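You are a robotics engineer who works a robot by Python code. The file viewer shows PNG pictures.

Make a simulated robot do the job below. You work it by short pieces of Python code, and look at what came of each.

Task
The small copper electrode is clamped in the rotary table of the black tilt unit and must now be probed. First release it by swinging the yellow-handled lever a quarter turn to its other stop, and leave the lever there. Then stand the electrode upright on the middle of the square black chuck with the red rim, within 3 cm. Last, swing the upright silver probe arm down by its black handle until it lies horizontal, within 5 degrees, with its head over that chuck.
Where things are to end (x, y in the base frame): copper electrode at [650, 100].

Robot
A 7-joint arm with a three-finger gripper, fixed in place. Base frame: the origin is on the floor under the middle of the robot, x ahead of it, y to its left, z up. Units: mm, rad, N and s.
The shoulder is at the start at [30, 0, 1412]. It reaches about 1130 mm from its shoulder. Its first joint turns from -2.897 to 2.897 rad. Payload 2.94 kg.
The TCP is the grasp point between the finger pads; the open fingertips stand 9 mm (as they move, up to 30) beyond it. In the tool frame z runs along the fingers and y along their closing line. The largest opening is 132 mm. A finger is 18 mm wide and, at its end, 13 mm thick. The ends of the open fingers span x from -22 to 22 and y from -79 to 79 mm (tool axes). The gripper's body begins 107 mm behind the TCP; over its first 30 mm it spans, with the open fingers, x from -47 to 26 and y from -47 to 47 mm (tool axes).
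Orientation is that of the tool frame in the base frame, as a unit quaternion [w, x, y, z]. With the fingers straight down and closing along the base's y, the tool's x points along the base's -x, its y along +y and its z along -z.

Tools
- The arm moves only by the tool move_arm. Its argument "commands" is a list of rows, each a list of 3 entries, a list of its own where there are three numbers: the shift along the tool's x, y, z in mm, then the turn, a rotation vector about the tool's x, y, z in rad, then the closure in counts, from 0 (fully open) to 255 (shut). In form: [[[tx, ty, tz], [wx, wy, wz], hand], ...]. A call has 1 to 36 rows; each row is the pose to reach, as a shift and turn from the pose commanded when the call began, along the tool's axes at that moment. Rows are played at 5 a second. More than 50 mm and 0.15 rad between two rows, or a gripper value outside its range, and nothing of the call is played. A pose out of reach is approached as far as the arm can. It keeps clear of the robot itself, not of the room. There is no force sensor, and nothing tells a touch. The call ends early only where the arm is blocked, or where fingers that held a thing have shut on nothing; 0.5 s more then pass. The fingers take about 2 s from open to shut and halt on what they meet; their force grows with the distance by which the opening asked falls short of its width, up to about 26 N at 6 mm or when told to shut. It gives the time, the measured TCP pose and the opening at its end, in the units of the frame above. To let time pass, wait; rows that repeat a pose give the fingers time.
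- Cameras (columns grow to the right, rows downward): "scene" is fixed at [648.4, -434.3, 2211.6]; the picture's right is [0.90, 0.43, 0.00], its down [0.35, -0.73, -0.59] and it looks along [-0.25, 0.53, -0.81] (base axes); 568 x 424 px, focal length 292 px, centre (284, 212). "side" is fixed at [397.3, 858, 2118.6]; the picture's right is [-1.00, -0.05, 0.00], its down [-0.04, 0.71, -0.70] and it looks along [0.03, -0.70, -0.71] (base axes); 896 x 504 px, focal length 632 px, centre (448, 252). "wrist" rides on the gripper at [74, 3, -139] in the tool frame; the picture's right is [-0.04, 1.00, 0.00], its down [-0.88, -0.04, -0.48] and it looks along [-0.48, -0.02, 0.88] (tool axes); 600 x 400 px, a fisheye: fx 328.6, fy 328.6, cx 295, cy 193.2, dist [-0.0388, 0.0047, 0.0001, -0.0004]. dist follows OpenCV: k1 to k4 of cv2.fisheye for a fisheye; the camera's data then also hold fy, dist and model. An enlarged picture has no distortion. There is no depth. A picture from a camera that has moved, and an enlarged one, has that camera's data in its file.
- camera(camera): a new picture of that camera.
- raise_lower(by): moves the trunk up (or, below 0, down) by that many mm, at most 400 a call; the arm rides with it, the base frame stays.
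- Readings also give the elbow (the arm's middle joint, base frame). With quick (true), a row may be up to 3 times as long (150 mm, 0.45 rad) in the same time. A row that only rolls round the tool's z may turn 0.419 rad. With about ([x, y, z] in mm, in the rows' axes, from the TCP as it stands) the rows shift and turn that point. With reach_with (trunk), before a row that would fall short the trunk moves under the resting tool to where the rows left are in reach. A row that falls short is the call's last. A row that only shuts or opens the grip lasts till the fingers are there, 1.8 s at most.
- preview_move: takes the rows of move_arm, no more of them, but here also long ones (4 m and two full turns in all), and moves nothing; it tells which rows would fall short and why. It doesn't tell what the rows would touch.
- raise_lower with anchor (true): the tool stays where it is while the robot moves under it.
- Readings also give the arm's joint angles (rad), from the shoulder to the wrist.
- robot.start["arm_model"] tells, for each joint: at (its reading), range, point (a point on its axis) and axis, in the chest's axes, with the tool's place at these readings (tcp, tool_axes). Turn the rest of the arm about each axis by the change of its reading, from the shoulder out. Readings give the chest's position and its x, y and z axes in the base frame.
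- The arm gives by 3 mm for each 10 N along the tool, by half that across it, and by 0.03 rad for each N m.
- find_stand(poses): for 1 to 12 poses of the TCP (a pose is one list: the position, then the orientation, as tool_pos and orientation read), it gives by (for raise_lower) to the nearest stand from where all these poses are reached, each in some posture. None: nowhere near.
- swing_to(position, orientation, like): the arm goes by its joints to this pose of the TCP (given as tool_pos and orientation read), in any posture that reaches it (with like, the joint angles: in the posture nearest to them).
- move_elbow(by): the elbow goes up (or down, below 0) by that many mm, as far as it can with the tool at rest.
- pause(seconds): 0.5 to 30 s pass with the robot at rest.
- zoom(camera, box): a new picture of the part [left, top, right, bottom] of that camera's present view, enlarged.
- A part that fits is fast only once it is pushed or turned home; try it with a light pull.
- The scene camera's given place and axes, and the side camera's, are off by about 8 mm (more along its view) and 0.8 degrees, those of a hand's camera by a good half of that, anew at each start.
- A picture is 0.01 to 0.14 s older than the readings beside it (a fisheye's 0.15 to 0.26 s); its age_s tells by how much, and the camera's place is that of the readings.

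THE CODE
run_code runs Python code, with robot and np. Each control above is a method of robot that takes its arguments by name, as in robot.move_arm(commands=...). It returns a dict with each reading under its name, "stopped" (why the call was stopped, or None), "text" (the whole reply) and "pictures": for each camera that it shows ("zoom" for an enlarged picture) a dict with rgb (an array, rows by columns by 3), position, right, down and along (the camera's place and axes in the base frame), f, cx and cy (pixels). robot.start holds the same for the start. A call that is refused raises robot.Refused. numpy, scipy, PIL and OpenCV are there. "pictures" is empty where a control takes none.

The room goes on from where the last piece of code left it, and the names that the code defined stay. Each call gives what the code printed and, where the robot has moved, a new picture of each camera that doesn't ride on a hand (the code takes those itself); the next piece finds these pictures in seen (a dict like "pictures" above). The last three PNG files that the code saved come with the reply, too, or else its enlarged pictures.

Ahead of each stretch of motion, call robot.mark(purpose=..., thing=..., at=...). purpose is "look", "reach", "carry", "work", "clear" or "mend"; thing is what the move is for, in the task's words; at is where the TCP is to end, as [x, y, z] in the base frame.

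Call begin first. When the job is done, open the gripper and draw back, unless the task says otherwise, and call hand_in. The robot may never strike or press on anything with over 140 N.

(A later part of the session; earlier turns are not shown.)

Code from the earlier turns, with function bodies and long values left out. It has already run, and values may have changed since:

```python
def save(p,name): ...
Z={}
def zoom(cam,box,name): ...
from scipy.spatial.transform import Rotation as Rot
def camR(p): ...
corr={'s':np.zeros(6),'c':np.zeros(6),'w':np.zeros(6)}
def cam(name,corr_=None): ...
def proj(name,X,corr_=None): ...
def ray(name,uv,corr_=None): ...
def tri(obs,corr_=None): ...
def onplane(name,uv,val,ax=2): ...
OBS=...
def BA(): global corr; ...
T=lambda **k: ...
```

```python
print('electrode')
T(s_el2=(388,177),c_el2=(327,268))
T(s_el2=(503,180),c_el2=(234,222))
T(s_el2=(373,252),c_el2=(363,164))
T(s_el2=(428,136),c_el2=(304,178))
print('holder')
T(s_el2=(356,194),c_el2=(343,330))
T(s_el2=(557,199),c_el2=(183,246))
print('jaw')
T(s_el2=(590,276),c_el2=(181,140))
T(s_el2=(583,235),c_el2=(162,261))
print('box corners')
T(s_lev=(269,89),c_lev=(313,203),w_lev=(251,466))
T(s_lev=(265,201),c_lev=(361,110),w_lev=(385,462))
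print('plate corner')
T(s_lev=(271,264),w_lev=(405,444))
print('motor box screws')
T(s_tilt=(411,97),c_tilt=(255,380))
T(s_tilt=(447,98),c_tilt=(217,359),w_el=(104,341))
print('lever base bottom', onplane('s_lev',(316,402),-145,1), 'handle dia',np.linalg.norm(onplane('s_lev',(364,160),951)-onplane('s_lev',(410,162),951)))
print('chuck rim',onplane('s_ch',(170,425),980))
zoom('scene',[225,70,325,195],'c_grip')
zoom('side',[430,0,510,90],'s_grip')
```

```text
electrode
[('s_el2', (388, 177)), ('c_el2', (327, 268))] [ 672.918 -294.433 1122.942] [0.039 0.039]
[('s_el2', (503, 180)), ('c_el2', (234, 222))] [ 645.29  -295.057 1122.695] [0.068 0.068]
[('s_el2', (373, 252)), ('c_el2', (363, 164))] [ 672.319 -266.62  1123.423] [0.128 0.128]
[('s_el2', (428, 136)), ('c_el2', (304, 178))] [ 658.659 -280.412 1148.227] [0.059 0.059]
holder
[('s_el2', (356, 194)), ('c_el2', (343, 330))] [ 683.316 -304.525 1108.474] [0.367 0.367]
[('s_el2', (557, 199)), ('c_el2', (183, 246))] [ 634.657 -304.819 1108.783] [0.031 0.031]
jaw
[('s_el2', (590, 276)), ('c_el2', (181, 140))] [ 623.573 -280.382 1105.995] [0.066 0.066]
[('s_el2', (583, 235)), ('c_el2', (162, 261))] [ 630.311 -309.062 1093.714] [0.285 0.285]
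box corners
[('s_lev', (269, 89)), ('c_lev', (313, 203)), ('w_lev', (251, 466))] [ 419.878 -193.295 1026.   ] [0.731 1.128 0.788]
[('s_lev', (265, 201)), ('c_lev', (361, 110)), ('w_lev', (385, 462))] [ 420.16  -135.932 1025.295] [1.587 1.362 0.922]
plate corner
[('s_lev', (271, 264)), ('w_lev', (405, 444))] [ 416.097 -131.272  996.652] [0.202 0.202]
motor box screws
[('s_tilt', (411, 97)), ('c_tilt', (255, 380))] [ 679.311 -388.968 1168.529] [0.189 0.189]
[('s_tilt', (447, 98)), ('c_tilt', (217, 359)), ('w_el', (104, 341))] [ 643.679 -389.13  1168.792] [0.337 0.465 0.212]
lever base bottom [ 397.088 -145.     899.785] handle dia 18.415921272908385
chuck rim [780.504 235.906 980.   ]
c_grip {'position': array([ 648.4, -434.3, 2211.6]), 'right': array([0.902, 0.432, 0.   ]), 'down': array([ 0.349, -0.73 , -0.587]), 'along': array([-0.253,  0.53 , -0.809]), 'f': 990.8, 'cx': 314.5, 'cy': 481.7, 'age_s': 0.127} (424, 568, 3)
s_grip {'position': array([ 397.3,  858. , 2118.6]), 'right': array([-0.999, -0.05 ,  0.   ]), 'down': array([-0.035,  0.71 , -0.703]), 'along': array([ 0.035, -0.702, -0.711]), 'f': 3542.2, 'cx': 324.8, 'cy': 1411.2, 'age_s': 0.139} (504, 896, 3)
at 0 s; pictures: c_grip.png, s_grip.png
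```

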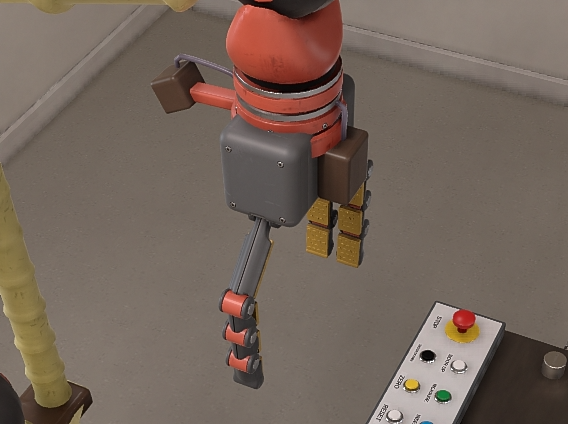

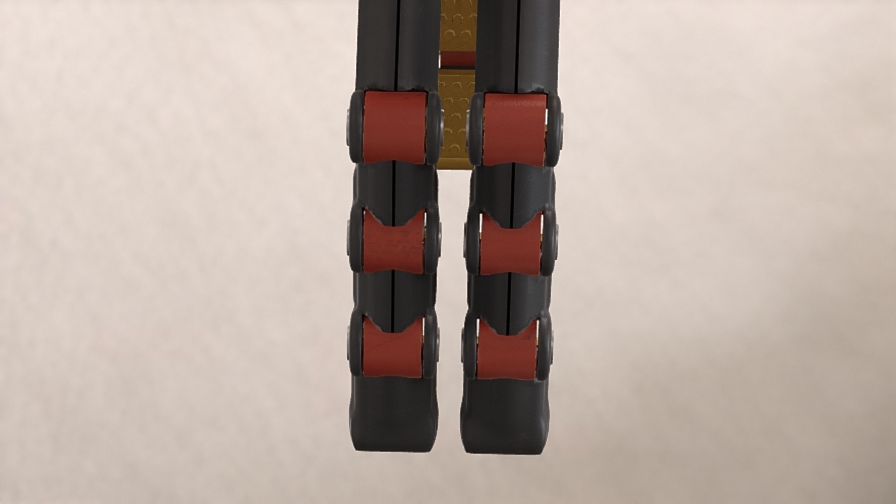

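```python
from scipy.spatial.transform import Slerp
def q2R(q): return Rot.from_quat([q[1],q[2],q[3],q[0]])
def R2q(R): x=R.as_quat(); return [float(x[3]),float(x[0]),float(x[1]),float(x[2])]
Rz=lambda a:Rot.from_euler('z',a,degrees=True); Rx=lambda a:Rot.from_euler('x',a,degrees=True); Ry=lambda a:Rot.from_euler('y',a,degrees=True)
R0=q2R([0,0,1,0])
S={'P':np.array(robot.start['tool_pos']),'R':q2R(robot.start['orientation']),'g':0}
def rows_of(poses):
    return [[[float(v) for v in S['R'].inv().apply(np.array(P,float)-S['P'])],[float(v) for v in (S['R'].inv()*R).as_rotvec()],int(round(g))] for P,R,g in poses]
def go(poses,**kw):
    global last
    last=robot.move_arm(commands=rows_of(poses),**kw)
    print(last['text']); print('stopped:',last['stopped'])
    P,R,g=poses[-1]; S.update(P=np.array(P,float),R=R,g=g)
    print('err',np.array(last['tool_pos'])-S['P'],(q2R(last['orientation'])*R.inv()).as_rotvec())
    return last
def prev(poses):
    r=robot.preview_move(commands=rows_of(poses)); print(r['text']); return r
def prof(n,a=0.25,b=0.3):
    t=np.linspace(0,1,1001); v=np.minimum(1,np.minimum(t/a,(1-t)/b)); v=v*v*(3-2*v)*0.5+v*0.5
    s=np.cumsum(v); s=(s-s[0])/(s[-1]-s[0]); return np.interp(np.arange(1,n+1)/n,t,s)
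from math import comb
def bez(pts,ss):
    pts=np.array(pts,float);m=len(pts)-1;u=np.linspace(0,1,801)
    C=sum(comb(m,i)*((1-u)**(m-i)*u**i)[:,None]*pts[i] for i in range(m+1))
    L=np.r_[0,np.cumsum(np.linalg.norm(np.diff(C,axis=0),axis=1))]
    return np.stack([np.interp(np.array(ss)*L[-1],L,C[:,k]) for k in range(3)],1)
def win(s,w):
    return np.clip((s-w[0])/(w[1]-w[0]),0,1)
def path(pts,R1,g1,n,rw=(0,1),gw=(0,1),a=0.25,b=0.3,start=None):
    P0,Ra,g0=start or (S['P'],S['R'],S['g'])
    ss=prof(n,a,b); Ps=bez([P0]+list(pts),ss); dv=(R1*Ra.inv()).as_rotvec()
    return [(P,Rot.from_rotvec(dv*win(s,rw))*Ra,g0+(g1-g0)*win(s,gw)) for P,s in zip(Ps,ss)]
def steps(poses):
    pp=[(S['P'],S['R'],0)]+list(poses)
    print('n',len(poses),'max step',max(np.linalg.norm(np.array(b[0])-np.array(a[0])) for a,b in zip(pp,pp[1:])),max((b[1]*a[1].inv()).magnitude() for a,b in zip(pp,pp[1:])))
HUB=np.array([372.7,-172.2])
RL=Rz(90)*R0
RH=Ry(-90)*R0
print(RL.as_matrix(),RH.as_matrix())
allp=[([372.7,-232,968],RL),([312.7,-172,968],R0),([659,-280,1140],RL),([659,-280,1140],Rz(-90)*R0),([650,100,1025],RL),([650,100,1025],Rz(-90)*R0),([580,569,1528],RH),([580,257,1214],Rx(90)*RH),([580,569,1528],Rx(180)*RH),([580,257,1214],Rx(270)*RH)]
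print(robot.find_stand(poses=[list(map(float,P))+R2q(R) for P,R in allp])['text'])
p1=path([[385,-150,1500],[371,-232,1300],[371,-232,1060]],RL,182,22,rw=(0,.9),gw=(0.1,.8))
steps(p1); prev(p1)
prev([([371,-232,1060],RL,182),([372.7,-232,968],RL,182),([330.3,-214.6,968],Rz(45)*R0,182),([312.7,-172,968],R0,182),([312.7,-172,1100],R0,182),([500,-250,1280],Rz(45)*R0,182),([659,-280,1280],RL,182),([659,-280,1140],RL,182)])
```

```text
[[-0. -1.  0.]
 [-1.  0.  0.]
 [-0.  0. -1.]] [[-0.  0.  1.]
 [ 0.  1.  0.]
 [-1.  0. -0.]]
by: 0.0
n 22 max step 44.65506738047531 0.1094251707969975
every row is in reach
every row is in reach
at 0 s; pictures: scene, side
```

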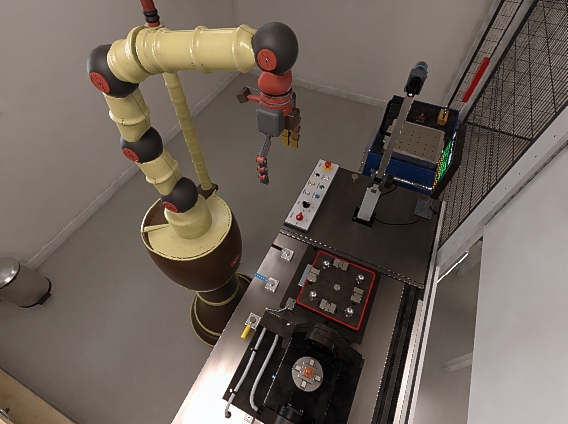

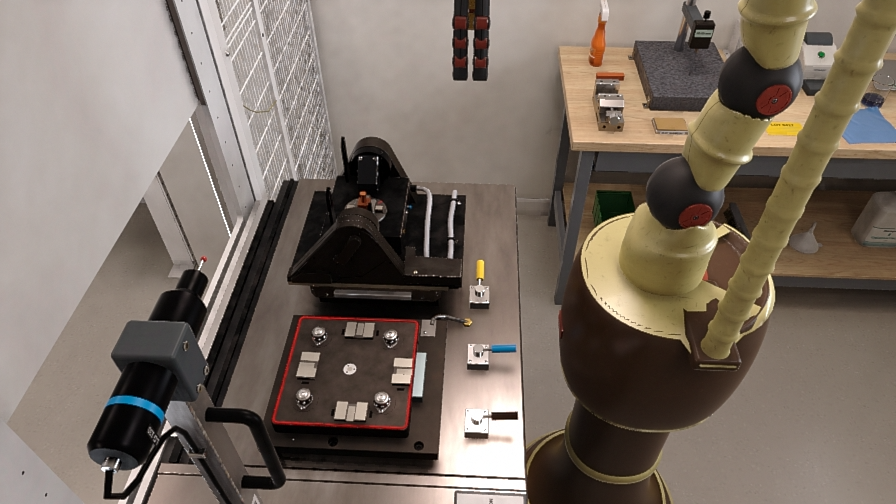

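```python
robot.mark(purpose='reach',thing='yellow-handled lever',at=[372.7,-232,968])
go(p1)
for k in 'abdefghijk': corr[k]=corr['w'].copy()
w=robot.camera(camera='wrist')['pictures']['wrist']; save(w,'w1.png')
zoom('wrist',[200,90,400,290],'a_lev')
zoom('side',[425,170,535,320],'s_g1')
```

```text
t: 5.5
tool_pos: [369.3, -232.6, 1059.1]
orientation: [0.001, -0.706, 0.708, 0.001]
finger_gap: 38.0
joint angles: [0.604, 0.117, 0.934, 1.777, 0.014, 0.312, -2.183]
elbow: [226.2, -133.2, 1709.0]
joints allow a turn about the tool's z of: [5.061, -0.698]
trunk travel left (down, up): [-476.0, 64.0]
chest position: [3.7, -1.2, 1411.3]
chest axes: [[1.0, 0.0, -0.0032], [0.0, 1.0, 0.0009], [0.0032, -0.0009, 1.0]]
stopped: None
err [-1.7 -0.6 -0.9] [ 0.003  0.    -0.003]
a_lev {'position': array([ 366. , -306. , 1199.1]), 'right': array([-0.999,  0.047, -0.001]), 'down': array([0.041, 0.877, 0.479]), 'along': array([ 0.023,  0.478, -0.878]), 'f': 912.9, 'cx': 283.7, 'cy': 310.2, 'age_s': 0.172} (600, 600, 3)
s_g1 {'position': array([ 397.3,  858. , 2118.6]), 'right': array([-0.999, -0.05 ,  0.   ]), 'down': array([-0.035,  0.71 , -0.703]), 'along': array([ 0.035, -0.702, -0.711]), 'f': 2125.3, 'cx': 340.5, 'cy': 275.5, 'age_s': 0.133} (504, 896, 3)
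at 6 s; pictures: scene, side, w1.png, a_lev.png, s_g1.png
```

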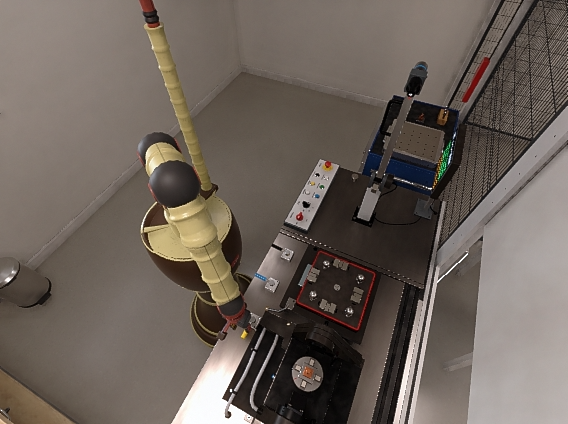

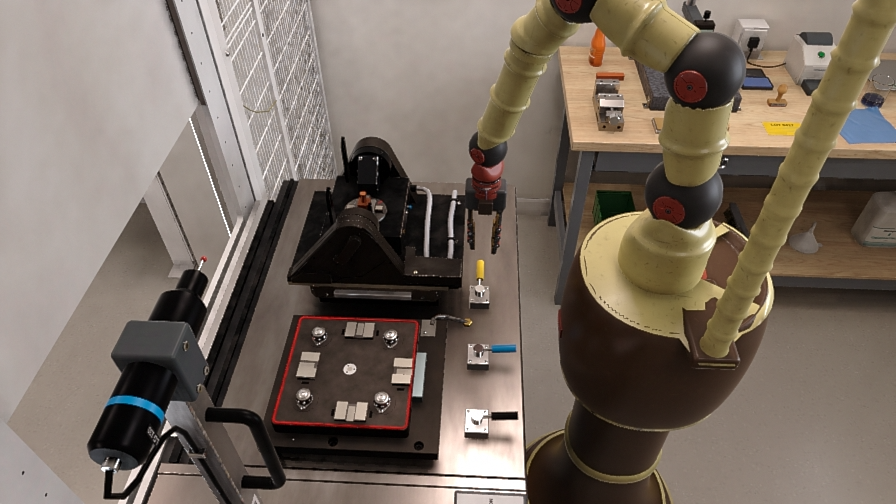

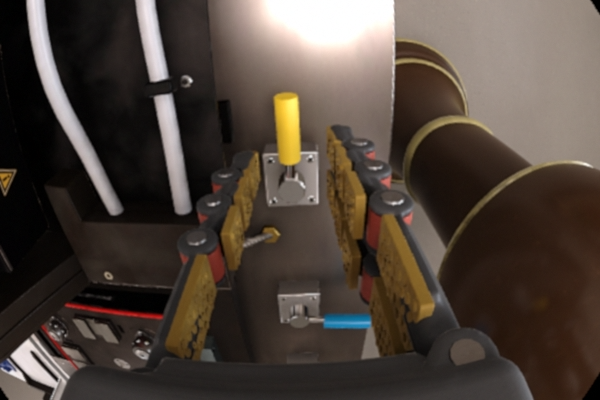

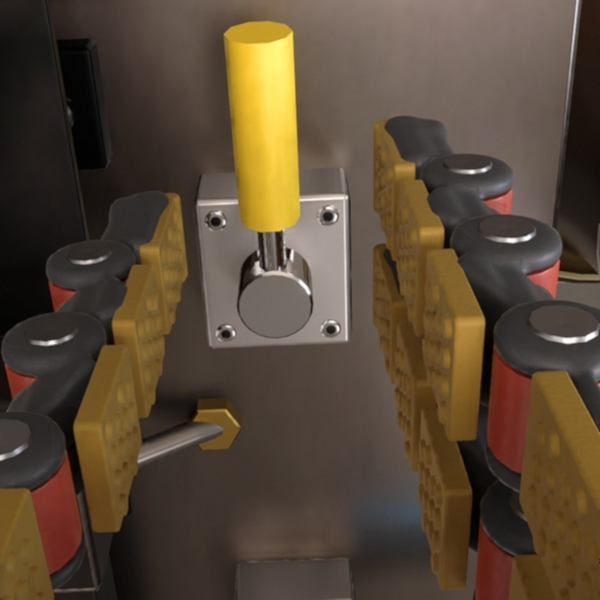

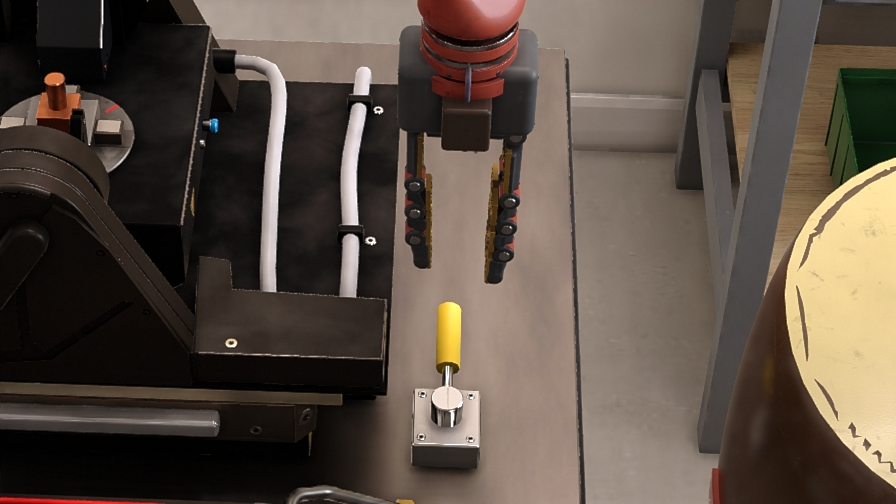

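```python
def cam(name,corr_=None):
    k=name[0] if name[0] in 'sc' else 'w'
    c=(corr_ or corr)[k]; p=Z[name]; R=camR(p)
    return np.array(p['position'])+R@c[:3], R@Rot.from_rotvec(c[3:]).as_matrix(), p
new={'hub':(275,306),'sc+-':(215,220),'sc--':(328,215),'sc++':(226,333),'sc-+':(331,329)}
for k,uv in new.items():
    print(k,proj('a_lev',tri(OBS[k])[0]),uv); OBS[k]['a_lev']=uv
BA()
zoom('side',[460,205,510,260],'s_g2')
zoom('wrist',[60,230,380,350],'a_far')
zoom('wrist',[0,40,230,300],'a_l')
```

```text
hub [281.167 295.712] (275, 306)
sc+- [222.506 212.353] (215, 220)
sc-- [335.286 206.811] (328, 215)
sc++ [232.319 326.505] (226, 333)
sc-+ [337.597 322.864] (331, 329)
cost 5.383140507173923 {'s': array([-0.001, -0.767, -2.418, -0.002, -0.003, -0.001]), 'c': array([ 1.239, -0.14 ,  2.524, -0.002, -0.   ,  0.007]), 'w': array([ 0.811,  0.058,  0.485, -0.006,  0.002,  0.   ])}
hub [ 374.163 -170.33   950.285] [0.097 0.459 0.165 0.373]
sc+- [ 392.09  -191.029  930.111] [0.166 0.234 0.425 0.126]
sc-- [ 356.079 -191.172  930.125] [0.057 0.094 0.208 0.132]
sc++ [ 391.97  -149.141  930.153] [0.098 0.207 0.042 0.114]
sc-+ [ 356.082 -148.999  930.182] [0.037 0.206 0.05  0.161]
chuck [648.875  99.583 980.328] [0.106 0.089 0.029]
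st+- [ 728.51    19.534 1004.715] [0.323 0.385 0.19 ]
st-- [ 568.323   19.404 1006.33 ] [0.24  0.173 0.137]
st++ [ 728.492  179.768 1005.287] [0.24  0.376 0.34 ]
st-+ [ 567.717  180.1   1007.122] [0.851 1.297 0.958]
eltop [ 659.095 -278.103 1151.145] [0.238 0.238]
boxscrew [ 527.251 -143.646 1029.722] [0.314 0.026 0.326]
bluehub [374.01    9.008 950.014] [0.211 0.211]
blackhub [374.036 179.403 950.634] [0.089 0.282 0.22 ]
bluebtn [ 554.871 -333.077 1063.843] [0.147 0.147 0.078]
platescrew [498.789 -28.355 951.398] [0.226 0.237 0.422]
redin [ 631.006 -306.711 1097.086] [0.296 0.163 0.325]
puck [518.112 814.741 930.405] [0.757 0.757]
estop [348.41  811.906 962.873] [0.695 0.695]
pbase-- [606.04  532.387 919.058] [0.191 0.191]
pbase-+ [605.269 608.713 922.225] [0.358 0.358]
ruby [ 650.324  456.377 1689.026] [0.146 0.146]
headscrew [ 622.968  567.825 1706.128] [0.139 0.139]
s_g2 {'position': array([ 397.3,  858. , 2118.6]), 'right': array([-0.999, -0.05 ,  0.   ]), 'down': array([-0.035,  0.71 , -0.703]), 'along': array([ 0.035, -0.702, -0.711]), 'f': 5796.3, 'cx': 108.9, 'cy': 430.7, 'age_s': 0.133} (504, 896, 3)
a_far {'position': array([ 366. , -306. , 1199.1]), 'right': array([-0.999,  0.047, -0.001]), 'down': array([0.041, 0.877, 0.479]), 'along': array([ 0.023,  0.478, -0.878]), 'f': 459.4, 'cx': 466.0, 'cy': 117.9, 'age_s': 0.172} (600, 600, 3)
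a_l {'position': array([ 366. , -306. , 1199.1]), 'right': array([-0.999,  0.047, -0.001]), 'down': array([0.041, 0.877, 0.479]), 'along': array([ 0.023,  0.478, -0.878]), 'f': 444.6, 'cx': 689.2, 'cy': 364.1, 'age_s': 0.172} (600, 600, 3)
at 6 s; pictures: s_g2.png, a_far.png, a_l.png
```

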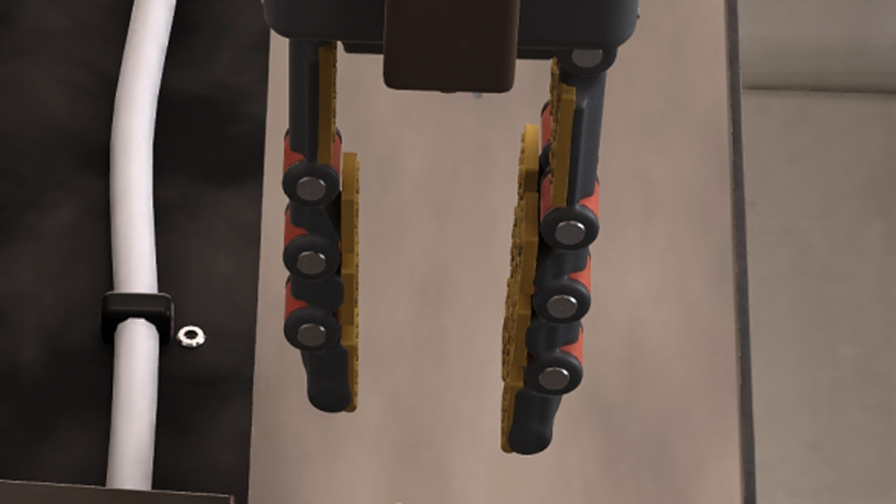

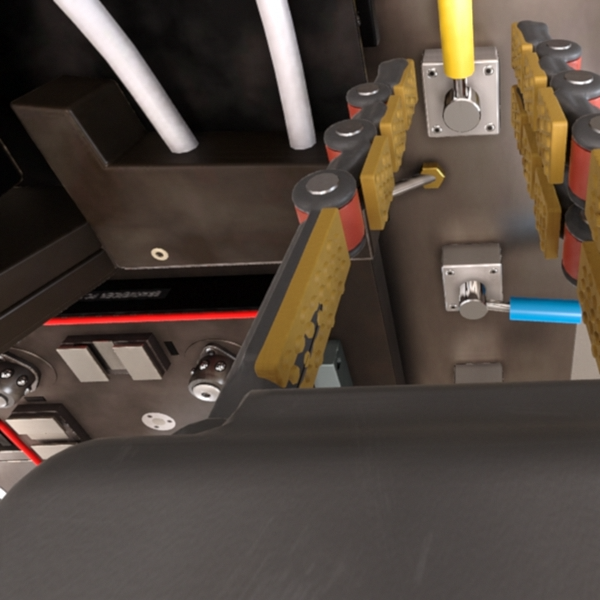

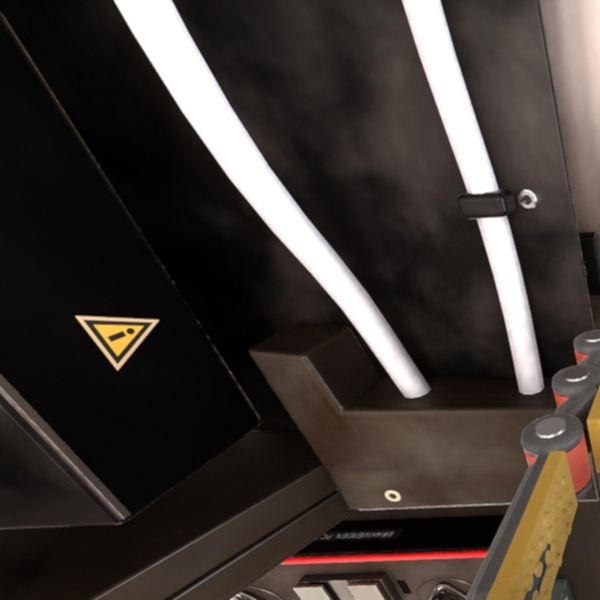

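```python
OBS['chuck']['a_far']=(158.5,421); OBS['boxscrew']['a_far']=(159,254); OBS['bluehub']['a_far']=(473,308)
BA()
tp=np.array(last['tool_pos'])
print('single finger tip (near corner)',onplane('s_g2',(353,412),tp[1]+9,1)-tp)
print('double finger tip',onplane('s_g2',(505,453),tp[1]+22,1)-tp)
print('outer joint single',onplane('s_g2',(283,187),tp[1]+10,1)-tp, onplane('s_g2',(284,333),tp[1]+10,1)-tp)
print('wrist cam tips',onplane('a_lev',(178,194),tp[1]-9,1)-tp,onplane('a_lev',(376,122),tp[1]-22,1)-tp)
T(s_lev=(388,104),c_lev=(196,305),w_lev=(134,343),a_lev=(258,32))
T(s_lev=(385,217),c_lev=(243,220),w_lev=(257,337))
T(s_lev=(271,264),w_lev=(405,444))
print(onplane('a_lev',(57,20),1000),onplane('a_lev',(80,220),1000))
```

```text
cost 7.119276636087448 {'s': array([ 0.773, -0.611, -3.772, -0.003, -0.003, -0.   ]), 'c': array([ 0.026, -0.769,  1.529, -0.002,  0.001,  0.006]), 'w': array([ 0.626, -1.122, -0.226, -0.008,  0.002,  0.001])}
hub [ 374.208 -170.304  948.879] [0.105 0.384 0.191 0.283]
sc+- [ 392.192 -191.084  928.602] [0.132 0.339 0.407 0.278]
sc-- [ 356.073 -191.201  928.571] [0.011 0.118 0.161 0.091]
sc++ [ 392.092 -149.066  928.791] [0.107 0.202 0.065 0.16 ]
sc-+ [ 356.104 -148.896  928.784] [0.032 0.226 0.054 0.177]
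chuck [649.332  99.987 979.495] [0.163 0.085 0.156 0.296]
st+- [ 729.096   19.727 1004.085] [0.366 0.422 0.285]
st-- [ 568.661   19.665 1005.481] [0.25  0.2   0.192]
st++ [ 729.141  180.198 1004.756] [0.225 0.345 0.241]
st-+ [ 568.121  180.597 1006.371] [0.873 1.34  1.025]
eltop [ 659.297 -278.312 1150.461] [0.199 0.199]
boxscrew [ 527.293 -143.223 1029.67 ] [0.767 0.332 0.121 0.659]
bluehub [374.139   8.989 947.85 ] [0.339 0.373 0.181]
blackhub [374.223 179.999 949.537] [0.067 0.289 0.245]
bluebtn [ 554.961 -333.391 1062.824] [0.12  0.204 0.096]
platescrew [499.072 -28.118 950.34 ] [0.225 0.236 0.423]
redin [ 631.187 -307.025 1096.244] [0.277 0.151 0.199]
puck [518.771 815.384 930.66 ] [0.892 0.892]
estop [348.91  812.563 962.956] [0.569 0.569]
pbase-- [606.71  533.076 918.914] [0.103 0.103]
pbase-+ [605.956 609.42  922.195] [0.257 0.257]
ruby [ 650.074  457.091 1689.57 ] [0.143 0.143]
headscrew [ 622.701  568.653 1706.706] [0.126 0.126]
single finger tip (near corner) [ 20.832   9.    -30.492]
double finger tip [-19.51   22.    -30.708]
outer joint single [40.953 10.    51.156] [39.684 10.    -1.042]
wrist cam tips [ 19.43  -9.   -26.61] [-18.902 -22.    -25.247]
[('s_lev', (388, 104)), ('c_lev', (196, 305)), ('w_lev', (134, 343)), ('a_lev', (258, 32))] [ 374.159 -255.213  955.44 ] [0.292 0.439 0.168 0.072]
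[('s_lev', (385, 217)), ('c_lev', (243, 220)), ('w_lev', (257, 337))] [ 374.238 -201.207  947.242] [0.269 0.1   0.27 ]
[('s_lev', (271, 264)), ('w_lev', (405, 444))] [ 417.427 -129.607  998.001] [0.162 0.162]
[ 414.816 -269.216 1000.   ] [ 417.079 -223.378 1000.   ]
at 6 s; pictures: none, as the robot has not moved
```

```python
HUB=np.array([374.2,-170.3])
S['P']=np.array(last['tool_pos'])
G=np.array([374.2,-230.3,968])
robot.mark(purpose='reach',thing='yellow-handled lever',at=G.tolist())
p2=path([[370,-230.3,1000],[373.5,-230.3,968]],RL,190,6,gw=(0,0.01))
p2+=[(np.array([373.5,-230.3,968]),RL,255)]
steps(p2); go(p2)
w=robot.camera(camera='wrist')['pictures']['wrist']; save(w,'w2.png')
zoom('side',[440,220,530,320],'s_g3')
```

```text
n 7 max step 20.979612063795553 4.440892322316963e-16
t: 8.0
tool_pos: [374.2, -227.8, 969.2]
orientation: [0.001, -0.706, 0.708, 0.002]
finger_gap: 17.5
joint angles: [0.592, 0.316, 1.011, 1.637, 0.024, 0.18, -2.183]
elbow: [275.6, -163.7, 1639.0]
joints allow a turn about the tool's z of: [6.283, -0.698]
trunk travel left (down, up): [-476.0, 64.0]
chest position: [4.3, -2.0, 1410.4]
chest axes: [[1.0, 0.0, -0.0037], [0.0, 1.0, 0.0011], [0.0037, -0.0011, 1.0]]
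stopped: None
err [0.7 2.5 1.2] [ 0.004  0.001 -0.003]
s_g3 {'position': array([ 397.3,  858. , 2118.6]), 'right': array([-0.999, -0.05 ,  0.   ]), 'down': array([-0.035,  0.71 , -0.703]), 'along': array([ 0.035, -0.702, -0.711]), 'f': 3188.0, 'cx': 261.5, 'cy': 161.3, 'age_s': 0.125} (504, 896, 3)
at 8 s; pictures: scene, side, w2.png, s_g3.png
```

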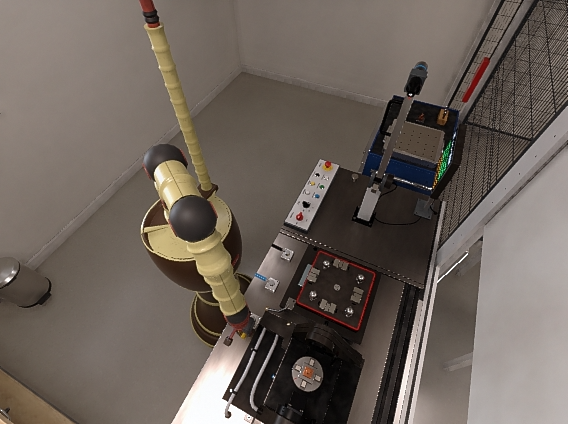

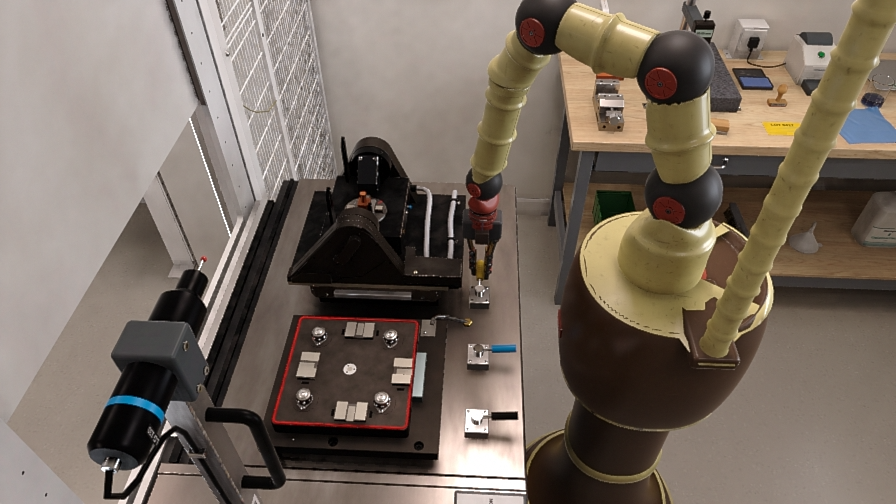

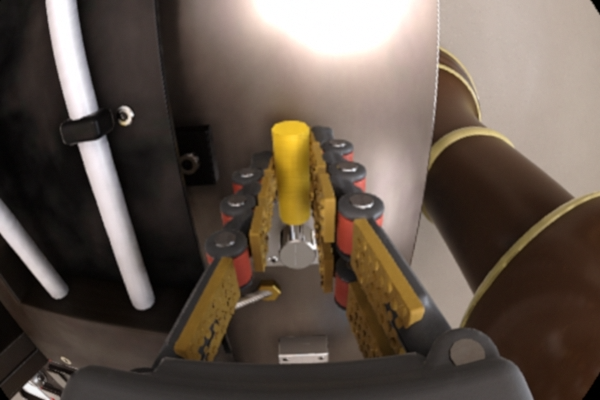

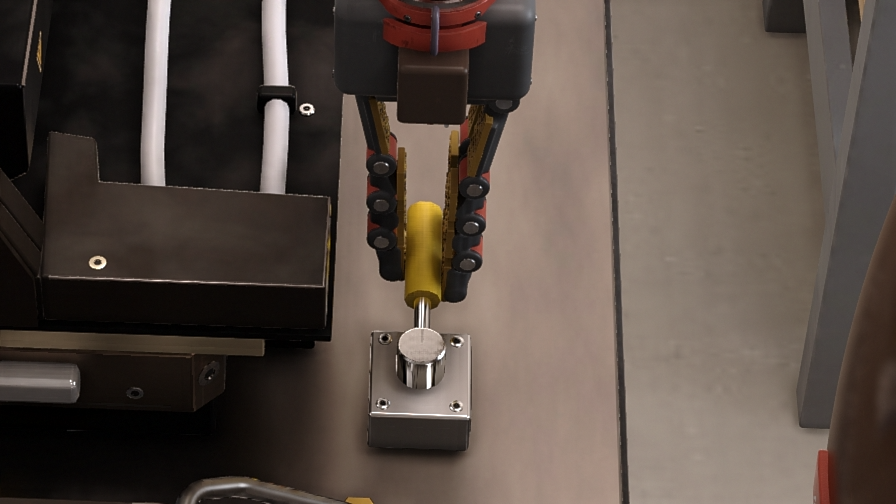

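```python
S['P']=S['P']+[0.9,1.5,1.0]
H3=np.r_[HUB,S['P'][2]]
p3=[(H3+Rz(-91*s).apply(S['P']-H3),Rz(-91*s)*S['R'],255) for s in prof(16,0.2,0.3)]
steps(p3); prev(p3)
robot.mark(purpose='work',thing='yellow-handled lever',at=p3[-1][0].round(1).tolist())
go(p3)
w=robot.camera(camera='wrist')['pictures']['wrist']; save(w,'w3.png')
zoom('side',[450,240,540,330],'s_g4')
zoom('scene',[289,356,325,392],'c_el3')
```

```text
n 16 max step 7.737111933089577 0.1323541349429035
every row is in reach
t: 11.4
tool_pos: [315.8, -169.1, 967.6]
orientation: [0.001, 0.002, 1.0, -0.002]
finger_gap: 17.5
joint angles: [0.538, 0.272, 1.007, 1.859, 0.236, -0.003, -0.768]
elbow: [278.5, -148.1, 1655.0]
joints allow a turn about the tool's z of: [6.283, -5.236]
trunk travel left (down, up): [-476.0, 64.0]
chest position: [3.8, -0.5, 1410.5]
chest axes: [[1.0, -0.0001, -0.003], [0.0001, 1.0, 0.0006], [0.003, -0.0006, 1.0]]
stopped: None
err [ 0.095  0.379 -1.4  ] [-0.004 -0.002  0.013]
s_g4 {'position': array([ 397.3,  858. , 2118.6]), 'right': array([-0.999, -0.05 ,  0.   ]), 'down': array([-0.035,  0.71 , -0.703]), 'along': array([ 0.035, -0.702, -0.711]), 'f': 3542.2, 'cx': 184.8, 'cy': 67.2, 'age_s': 0.115} (504, 896, 3)
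c_el3 {'position': array([ 648.4, -434.3, 2211.6]), 'right': array([0.902, 0.432, 0.   ]), 'down': array([ 0.349, -0.73 , -0.587]), 'along': array([-0.253,  0.53 , -0.809]), 'f': 3440.2, 'cx': 13.1, 'cy': -1696.0, 'age_s': 0.136} (424, 568, 3)
at 11 s; pictures: scene, side, w3.png, s_g4.png, c_el3.png
```

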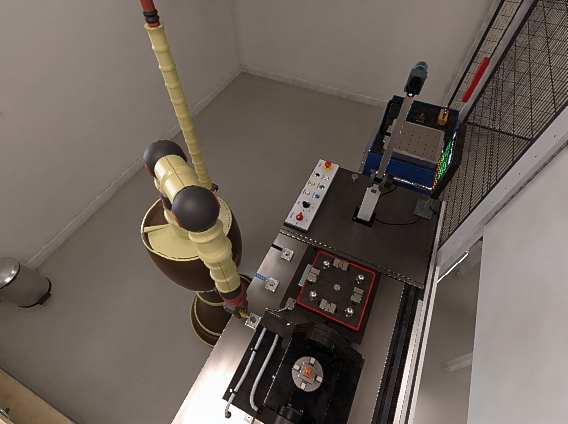

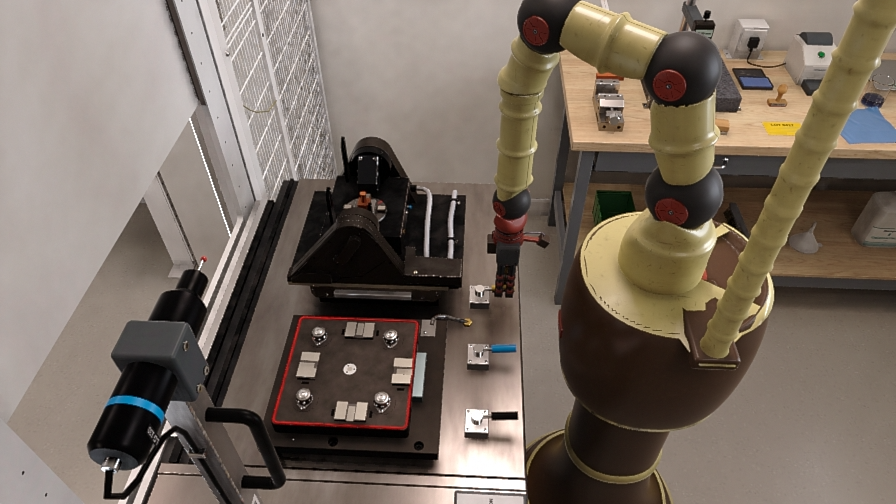

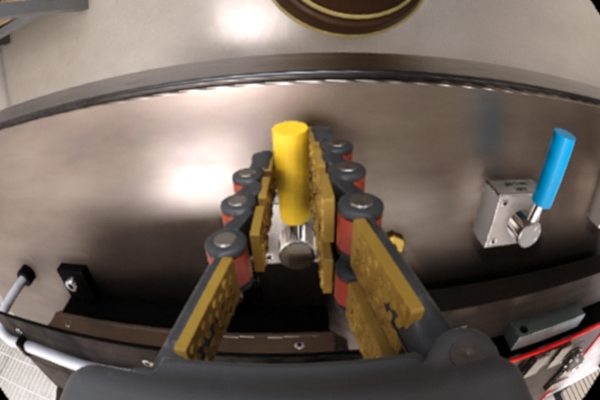

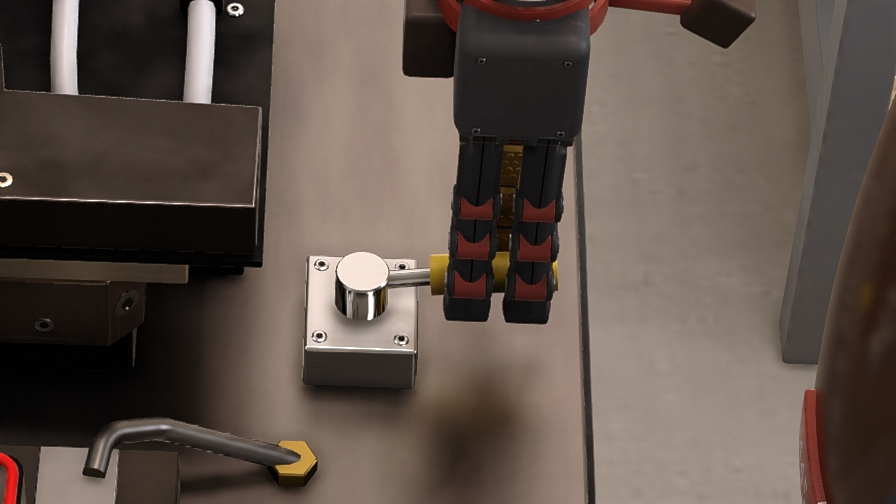

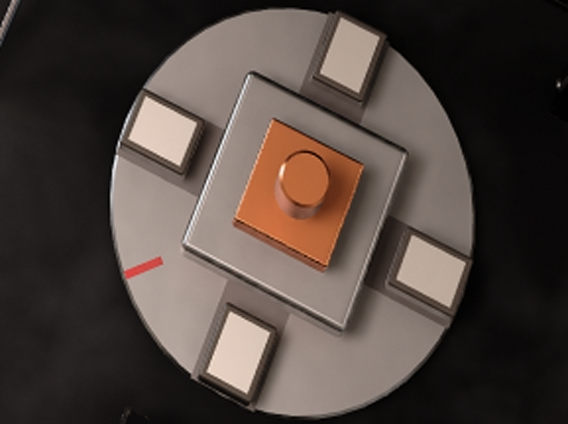

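```python
for nm,o in dict(a=dict(s_el2=(388,177),c_el2=(327,268)),b=dict(s_el2=(503,180),c_el2=(234,222)),c=dict(s_el2=(373,252),c_el2=(363,164)),top=dict(s_el2=(428,136),c_el2=(304,178)),h=dict(s_el2=(557,199),c_el2=(183,246)),tab=dict(s_el2=(583,235),c_el2=(162,261))).items(): print(nm,*tri(o))
AM=robot.start['arm_model']
def fk(q,chest=(3.5,0.5,1411)):
    R=Rot.identity();t=np.zeros(3);pts=[]
    for i in range(7):
        p=np.array(AM['point'][i]);r=Rot.from_rotvec(np.array(AM['axis'][i])*(q[i]-AM['at'][i]))
        pts.append(R.apply(p)+t+chest)
        t=t+R.apply(p-r.apply(p));R=R*r
    return R.apply(AM['tcp'])+t+chest,R*Rot.from_matrix(np.array(AM['tool_axes']).T),pts
def track(q,way):
    q=np.array(q,float)
    for P1,R1 in way:
        P0,Ra,_=fk(q);dv=(R1*Ra.inv()).as_rotvec()
        for s in np.linspace(0,1,25)[1:]:
            P=P0+(np.array(P1)-P0)*s;R=Rot.from_rotvec(dv*s)*Ra
            for it in range(3):
                def e(q):
                    a,b,_=fk(q);return np.r_[(a-P)/300,(b*R.inv()).as_rotvec()]
                e0=e(q);J=np.array([(e(q+1e-5*np.eye(7)[i])-e0)/1e-5 for i in range(7)]).T
                q=q-J.T@np.linalg.solve(J@J.T+1e-4*np.eye(6),e0)
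        print(np.array(P1),q)
    return q
for yaw in (90,-90):
  RE=Rz(yaw)*R0
  for roll in (0,180):
    print('yaw',yaw,'roll',roll)
    Rh=Rx(roll)*RH
    way=[([316,-169,1100],R0),([659,-278,1280],RE),([659,-278,1143],RE),([659,-278,1300],RE),([650,100,1300],RE),([650,100,1026],RE),([650,100,1150],RE),([520,570,1528],Rh),([580,570,1528],Rh),([580,349,1436],Rx(45)*Rh),([580,257,1214],Rx(90)*Rh),([480,257,1214],Rx(90)*Rh)]
    track(last['joint angles'],way)
    prev([(P,R,160) for P,R in way])
```

```text
a [ 673.668 -292.681 1124.675] [0.061 0.061]
b [ 646.074 -293.301 1124.363] [0.089 0.089]
c [ 673.074 -264.898 1125.167] [0.147 0.147]
top [ 659.376 -278.697 1149.889] [0.04 0.04]
h [ 635.48  -303.038 1110.445] [0.054 0.054]
tab [ 631.17  -307.261 1095.391] [0.309 0.309]
yaw 90 roll 0
[ 316 -169 1100] [ 0.531  0.622 -0.172  2.632 -0.034  0.062 -0.497]
[ 659 -278 1280] [ 0.415  0.909 -0.439  1.658 -0.002  1.015 -1.984]
[ 659 -278 1143] [ 0.415  1.047 -0.372  1.682 -0.003  0.786 -1.984]
[ 659 -278 1300] [ 0.415  0.894 -0.449  1.645 -0.002  1.052 -1.984]
[ 650  100 1300] [-0.162  0.767 -0.436  1.856 -0.001  0.957 -1.408]
[ 650  100 1026] [-0.162  1.114 -0.299  1.823 -0.002  0.506 -1.408]
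[ 650  100 1150] [-0.162  0.93  -0.357  1.887 -0.001  0.684 -1.408]
[ 520  570 1528] [-1.2    1.618 -1.858  2.159  1.441 -1.223 -1.201]
[ 580  570 1528] [-1.112  1.65  -1.789  2.041  1.414 -1.138 -1.207]
[ 580  349 1436] [-0.893  1.584 -2.609  3.005  1.264 -0.957 -0.281]
[ 580  257 1214] [-0.742  2.227 -2.991  3.091  0.93  -1.003  0.947]
[ 480  257 1214] [-0.958  1.635 -2.872  3.706  1.069 -1.203  0.992]
would fall short: row 10, 11, 12 (row 10: joint 3, 7 at its end (1 is at the shoulder); short by 26.0 mm and 0.087 rad; another posture of the arm reaches the last pose; with reach_with the robot looks for a place from which the rows are in reach)
yaw 90 roll 180
[ 316 -169 1100] [ 0.531  0.622 -0.172  2.632 -0.034  0.062 -0.497]
[ 659 -278 1280] [ 0.415  0.909 -0.439  1.658 -0.002  1.015 -1.984]
[ 659 -278 1143] [ 0.415  1.047 -0.372  1.682 -0.003  0.786 -1.984]
[ 659 -278 1300] [ 0.415  0.894 -0.449  1.645 -0.002  1.052 -1.984]
[ 650  100 1300] [-0.162  0.767 -0.436  1.856 -0.001  0.957 -1.408]
[ 650  100 1026] [-0.162  1.114 -0.299  1.823 -0.002  0.506 -1.408]
[ 650  100 1150] [-0.162  0.93  -0.357  1.887 -0.001  0.684 -1.408]
[ 520  570 1528] [-1.2    0.795 -0.454  1.944 -1.818  1.292 -0.824]
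[ 580  570 1528] [-1.112  0.843 -0.46   1.865 -1.869  1.217 -0.842]
[ 580  349 1436] [-0.893  0.666 -0.394  2.436 -2.201  1.302  0.438]
[ 580  257 1214] [-0.742  1.103 -0.244  2.418 -2.395  1.668  1.661]
[ 480  257 1214] [-0.958  1.096 -0.188  2.542 -2.161  1.744  1.824]
would fall short: row 8, 9, 10 (row 8: joint 5 at its end (1 is at the shoulder); short by 171.0 mm and 1.204 rad; another posture of the arm reaches the last pose; with reach_with the robot looks for a place from which the rows are in reach)
yaw -90 roll 0
[ 316 -169 1100] [ 0.531  0.622 -0.172  2.632 -0.034  0.062 -0.497]
[ 659 -278 1280] [ 0.414  0.909 -0.439  1.658 -0.002  1.015  1.157]
[ 659 -278 1143] [ 0.415  1.047 -0.372  1.682 -0.003  0.787  1.158]
[ 659 -278 1300] [ 0.414  0.895 -0.449  1.645 -0.002  1.053  1.157]
[ 650  100 1300] [-0.162  0.768 -0.437  1.856 -0.001  0.958  1.733]
[ 650  100 1026] [-0.162  1.114 -0.3    1.823 -0.002  0.507  1.734]
[ 650  100 1150] [-0.162  0.931 -0.357  1.886 -0.001  0.684  1.733]
[ 520  570 1528] [-1.2    0.795 -0.454  1.944 -1.818  1.292  2.317]
[ 580  570 1528] [-1.112  0.844 -0.461  1.864 -1.869  1.217  2.299]
[ 580  349 1436] [-0.893  0.666 -0.394  2.436 -2.201  1.302  3.579]
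[ 580  257 1214] [-0.742  1.103 -0.245  2.419 -2.395  1.668  4.803]
[ 480  257 1214] [-0.958  1.096 -0.19   2.543 -2.161  1.744  4.965]
would fall short: row 10, 11, 12 (row 10: joint 3, 7 at its end (1 is at the shoulder); short by 26.0 mm and 0.087 rad; another posture of the arm reaches the last pose; with reach_with the robot looks for a place from which the rows are in reach)
yaw -90 roll 180
[ 316 -169 1100] [ 0.531  0.622 -0.172  2.632 -0.034  0.062 -0.497]
[ 659 -278 1280] [ 0.414  0.909 -0.439  1.658 -0.002  1.015  1.157]
[ 659 -278 1143] [ 0.415  1.047 -0.372  1.682 -0.003  0.787  1.158]
[ 659 -278 1300] [ 0.414  0.895 -0.449  1.645 -0.002  1.053  1.157]
[ 650  100 1300] [-0.162  0.768 -0.437  1.856 -0.001  0.958  1.733]
[ 650  100 1026] [-0.162  1.114 -0.3    1.823 -0.002  0.507  1.734]
[ 650  100 1150] [-0.162  0.931 -0.357  1.886 -0.001  0.684  1.733]
[ 520  570 1528] [-1.2    1.617 -1.857  2.16   1.441 -1.223  1.941]
[ 580  570 1528] [-1.112  1.649 -1.789  2.042  1.414 -1.138  1.935]
[ 580  349 1436] [-0.893  1.582 -2.607  3.005  1.263 -0.957  2.862]
[ 580  257 1214] [-0.742  2.226 -2.989  3.091  0.93  -1.003  4.089]
[ 480  257 1214] [-0.958  1.636 -2.871  3.705  1.069 -1.203  4.134]
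every row is in reach
at 11 s; pictures: scene, side
```

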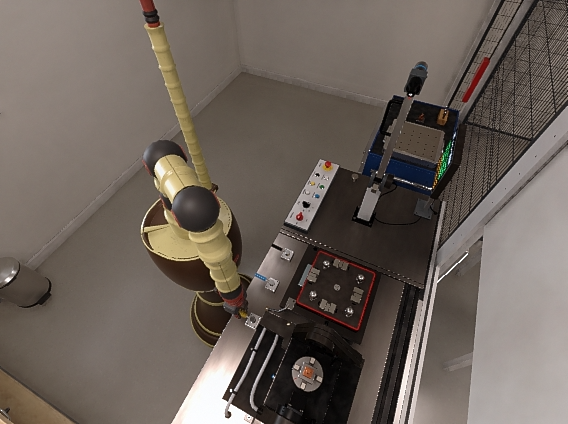

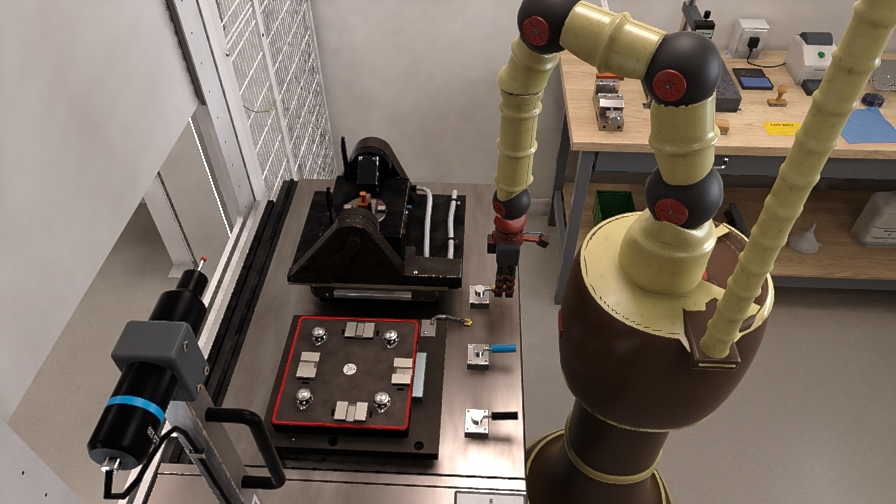

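```python
def rows_of(poses):
    out=[];pv=np.zeros(3)
    for P,R,g in poses:
        v=(S['R'].inv()*R).as_rotvec();a=np.linalg.norm(v)
        if a>1e-6:
            v2=v*(a-2*np.pi)/a
            if np.linalg.norm(v2-pv)<np.linalg.norm(v-pv): v=v2
        pv=v
        out.append([[float(x) for x in S['R'].inv().apply(np.array(P,float)-S['P'])],[float(x) for x in v],int(round(g))])
    return out
RE=Rz(91)*R0; Rh=Rx(180)*RH
way=[([316,-169,1100],R0),([659,-278,1280],RE),([659,-278,1143],RE),([659,-278,1300],RE),([650,100,1300],RE),([650,100,1026],RE),([650,100,1150],RE),([520,570,1528],Rh),([580,570,1528],Rh),([580,349,1436],Rx(45)*Rh),([580,257,1214],Rx(90)*Rh),([480,257,1214],Rx(90)*Rh)]
prev([(P,R,160) for P,R in way])
P=S['P'].copy()
p4=[(P,S['R'],160)]+[(P+[0,0,dz],S['R'],160) for dz in (8,26,50)]
p5=path([P+[0,0,250],[450,-279,1330],[659.6,-279,1350],[659.6,-279,1210]],RE,155,19,rw=(0.1,.85),a=0.15,start=p4[-1])
steps(p4+p5); prev(p4+p5)
for q in p5: print(q[0])
```

```text
every row is in reach
n 23 max step 39.218601963020696 0.14539471754021832
every row is in reach
[ 315.745 -169.511 1024.554]
[ 316.626 -170.204 1045.562]
[ 320.934 -173.394 1080.727]
[ 330.084 -179.637 1118.345]
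[ 344.    -188.286 1153.973]
[ 362.585 -198.725 1186.89 ]
[ 385.531 -210.281 1216.519]
[ 412.414 -222.31  1242.417]
[ 442.766 -234.243 1264.199]
[ 476.116 -245.592 1281.429]
[ 511.973 -255.936 1293.457]
[ 549.702 -264.872 1299.165]
[ 588.105 -271.959 1296.514]
[ 623.142 -276.573 1282.652]
[ 646.187 -278.484 1259.852]
[ 656.235 -278.937 1237.024]
[ 659.113 -278.997 1220.738]
[ 659.58  -279.    1212.225]
[ 659.6 -279.  1210. ]
at 11 s; pictures: scene, side
```

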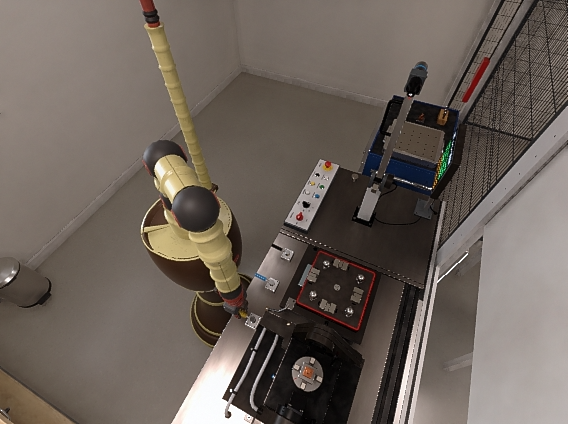

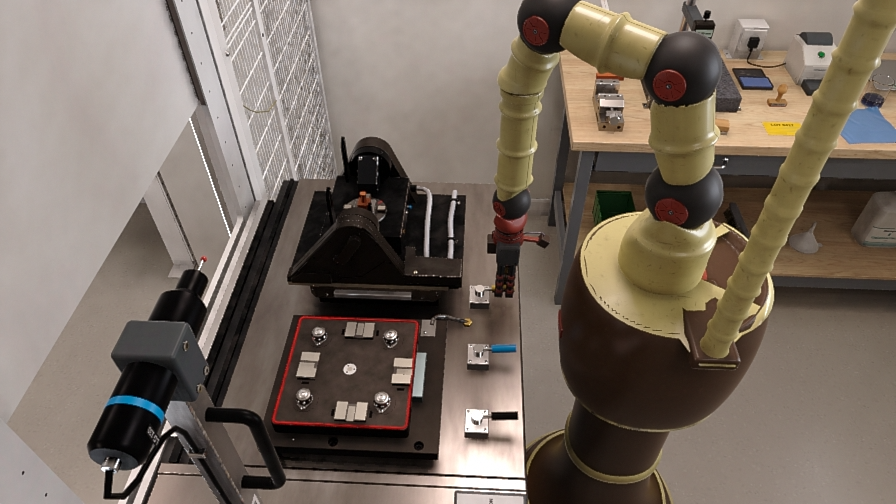

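```python
robot.mark(purpose='clear',thing='yellow-handled lever',at=p4[-1][0].round(1).tolist())
r=go(p4)
if r['stopped'] is None:
    robot.mark(purpose='reach',thing='copper electrode',at=[659.6,-279,1143])
    go(p5)
w=robot.camera(camera='wrist')['pictures']['wrist']; save(w,'w4.png')
zoom('wrist',[215,100,375,260],'b_el')
zoom('side',[450,260,540,380],'s_lev3')
```

```text
t: 13.3
tool_pos: [315.5, -169.3, 1019.6]
orientation: [-0.001, 0.006, 1.0, -0.002]
finger_gap: 49.2
joint angles: [0.539, 0.335, 0.698, 2.107, 0.239, -0.005, -0.763]
elbow: [277.1, -148.4, 1699.9]
joints allow a turn about the tool's z of: [6.283, -5.236]
trunk travel left (down, up): [-476.0, 64.0]
chest position: [4.2, -0.7, 1410.5]
chest axes: [[1.0, 0.0, -0.0032], [0.0, 1.0, 0.0007], [0.0032, -0.0007, 1.0]]
stopped: None
err [-0.205  0.179  0.6  ] [-0.004  0.002  0.005]
t: 17.5
tool_pos: [659.1, -282.1, 1209.6]
orientation: [-0.002, 0.713, -0.701, -0.002]
finger_gap: 51.9
joint angles: [0.424, 0.686, 0.136, 1.424, 0.007, 0.894, -2.014]
elbow: [335.1, -136.3, 1707.8]
joints allow a turn about the tool's z of: [4.887, -0.873]
trunk travel left (down, up): [-476.0, 64.0]
chest position: [7.3, -1.8, 1414.0]
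chest axes: [[1.0, 0.0, -0.0057], [0.0, 1.0, 0.0014], [0.0057, -0.0014, 1.0]]
stopped: None
err [-0.5 -3.1 -0.4] [ 0.006  0.    -0.   ]
b_el {'position': array([ 657.4, -355. , 1349.5]), 'right': array([-1.   ,  0.03 ,  0.002]), 'down': array([0.028, 0.877, 0.48 ]), 'along': array([ 0.013,  0.48 , -0.877]), 'f': 1167.8, 'cx': 299.8, 'cy': 351.2, 'age_s': 0.169} (600, 600, 3)
s_lev3 {'position': array([ 397.3,  858. , 2118.6]), 'right': array([-0.999, -0.05 ,  0.   ]), 'down': array([-0.035,  0.71 , -0.703]), 'along': array([ 0.035, -0.702, -0.711]), 'f': 2656.6, 'cx': 250.6, 'cy': -33.6, 'age_s': 0.13} (504, 896, 3)
at 18 s; pictures: scene, side, w4.png, b_el.png, s_lev3.png
```

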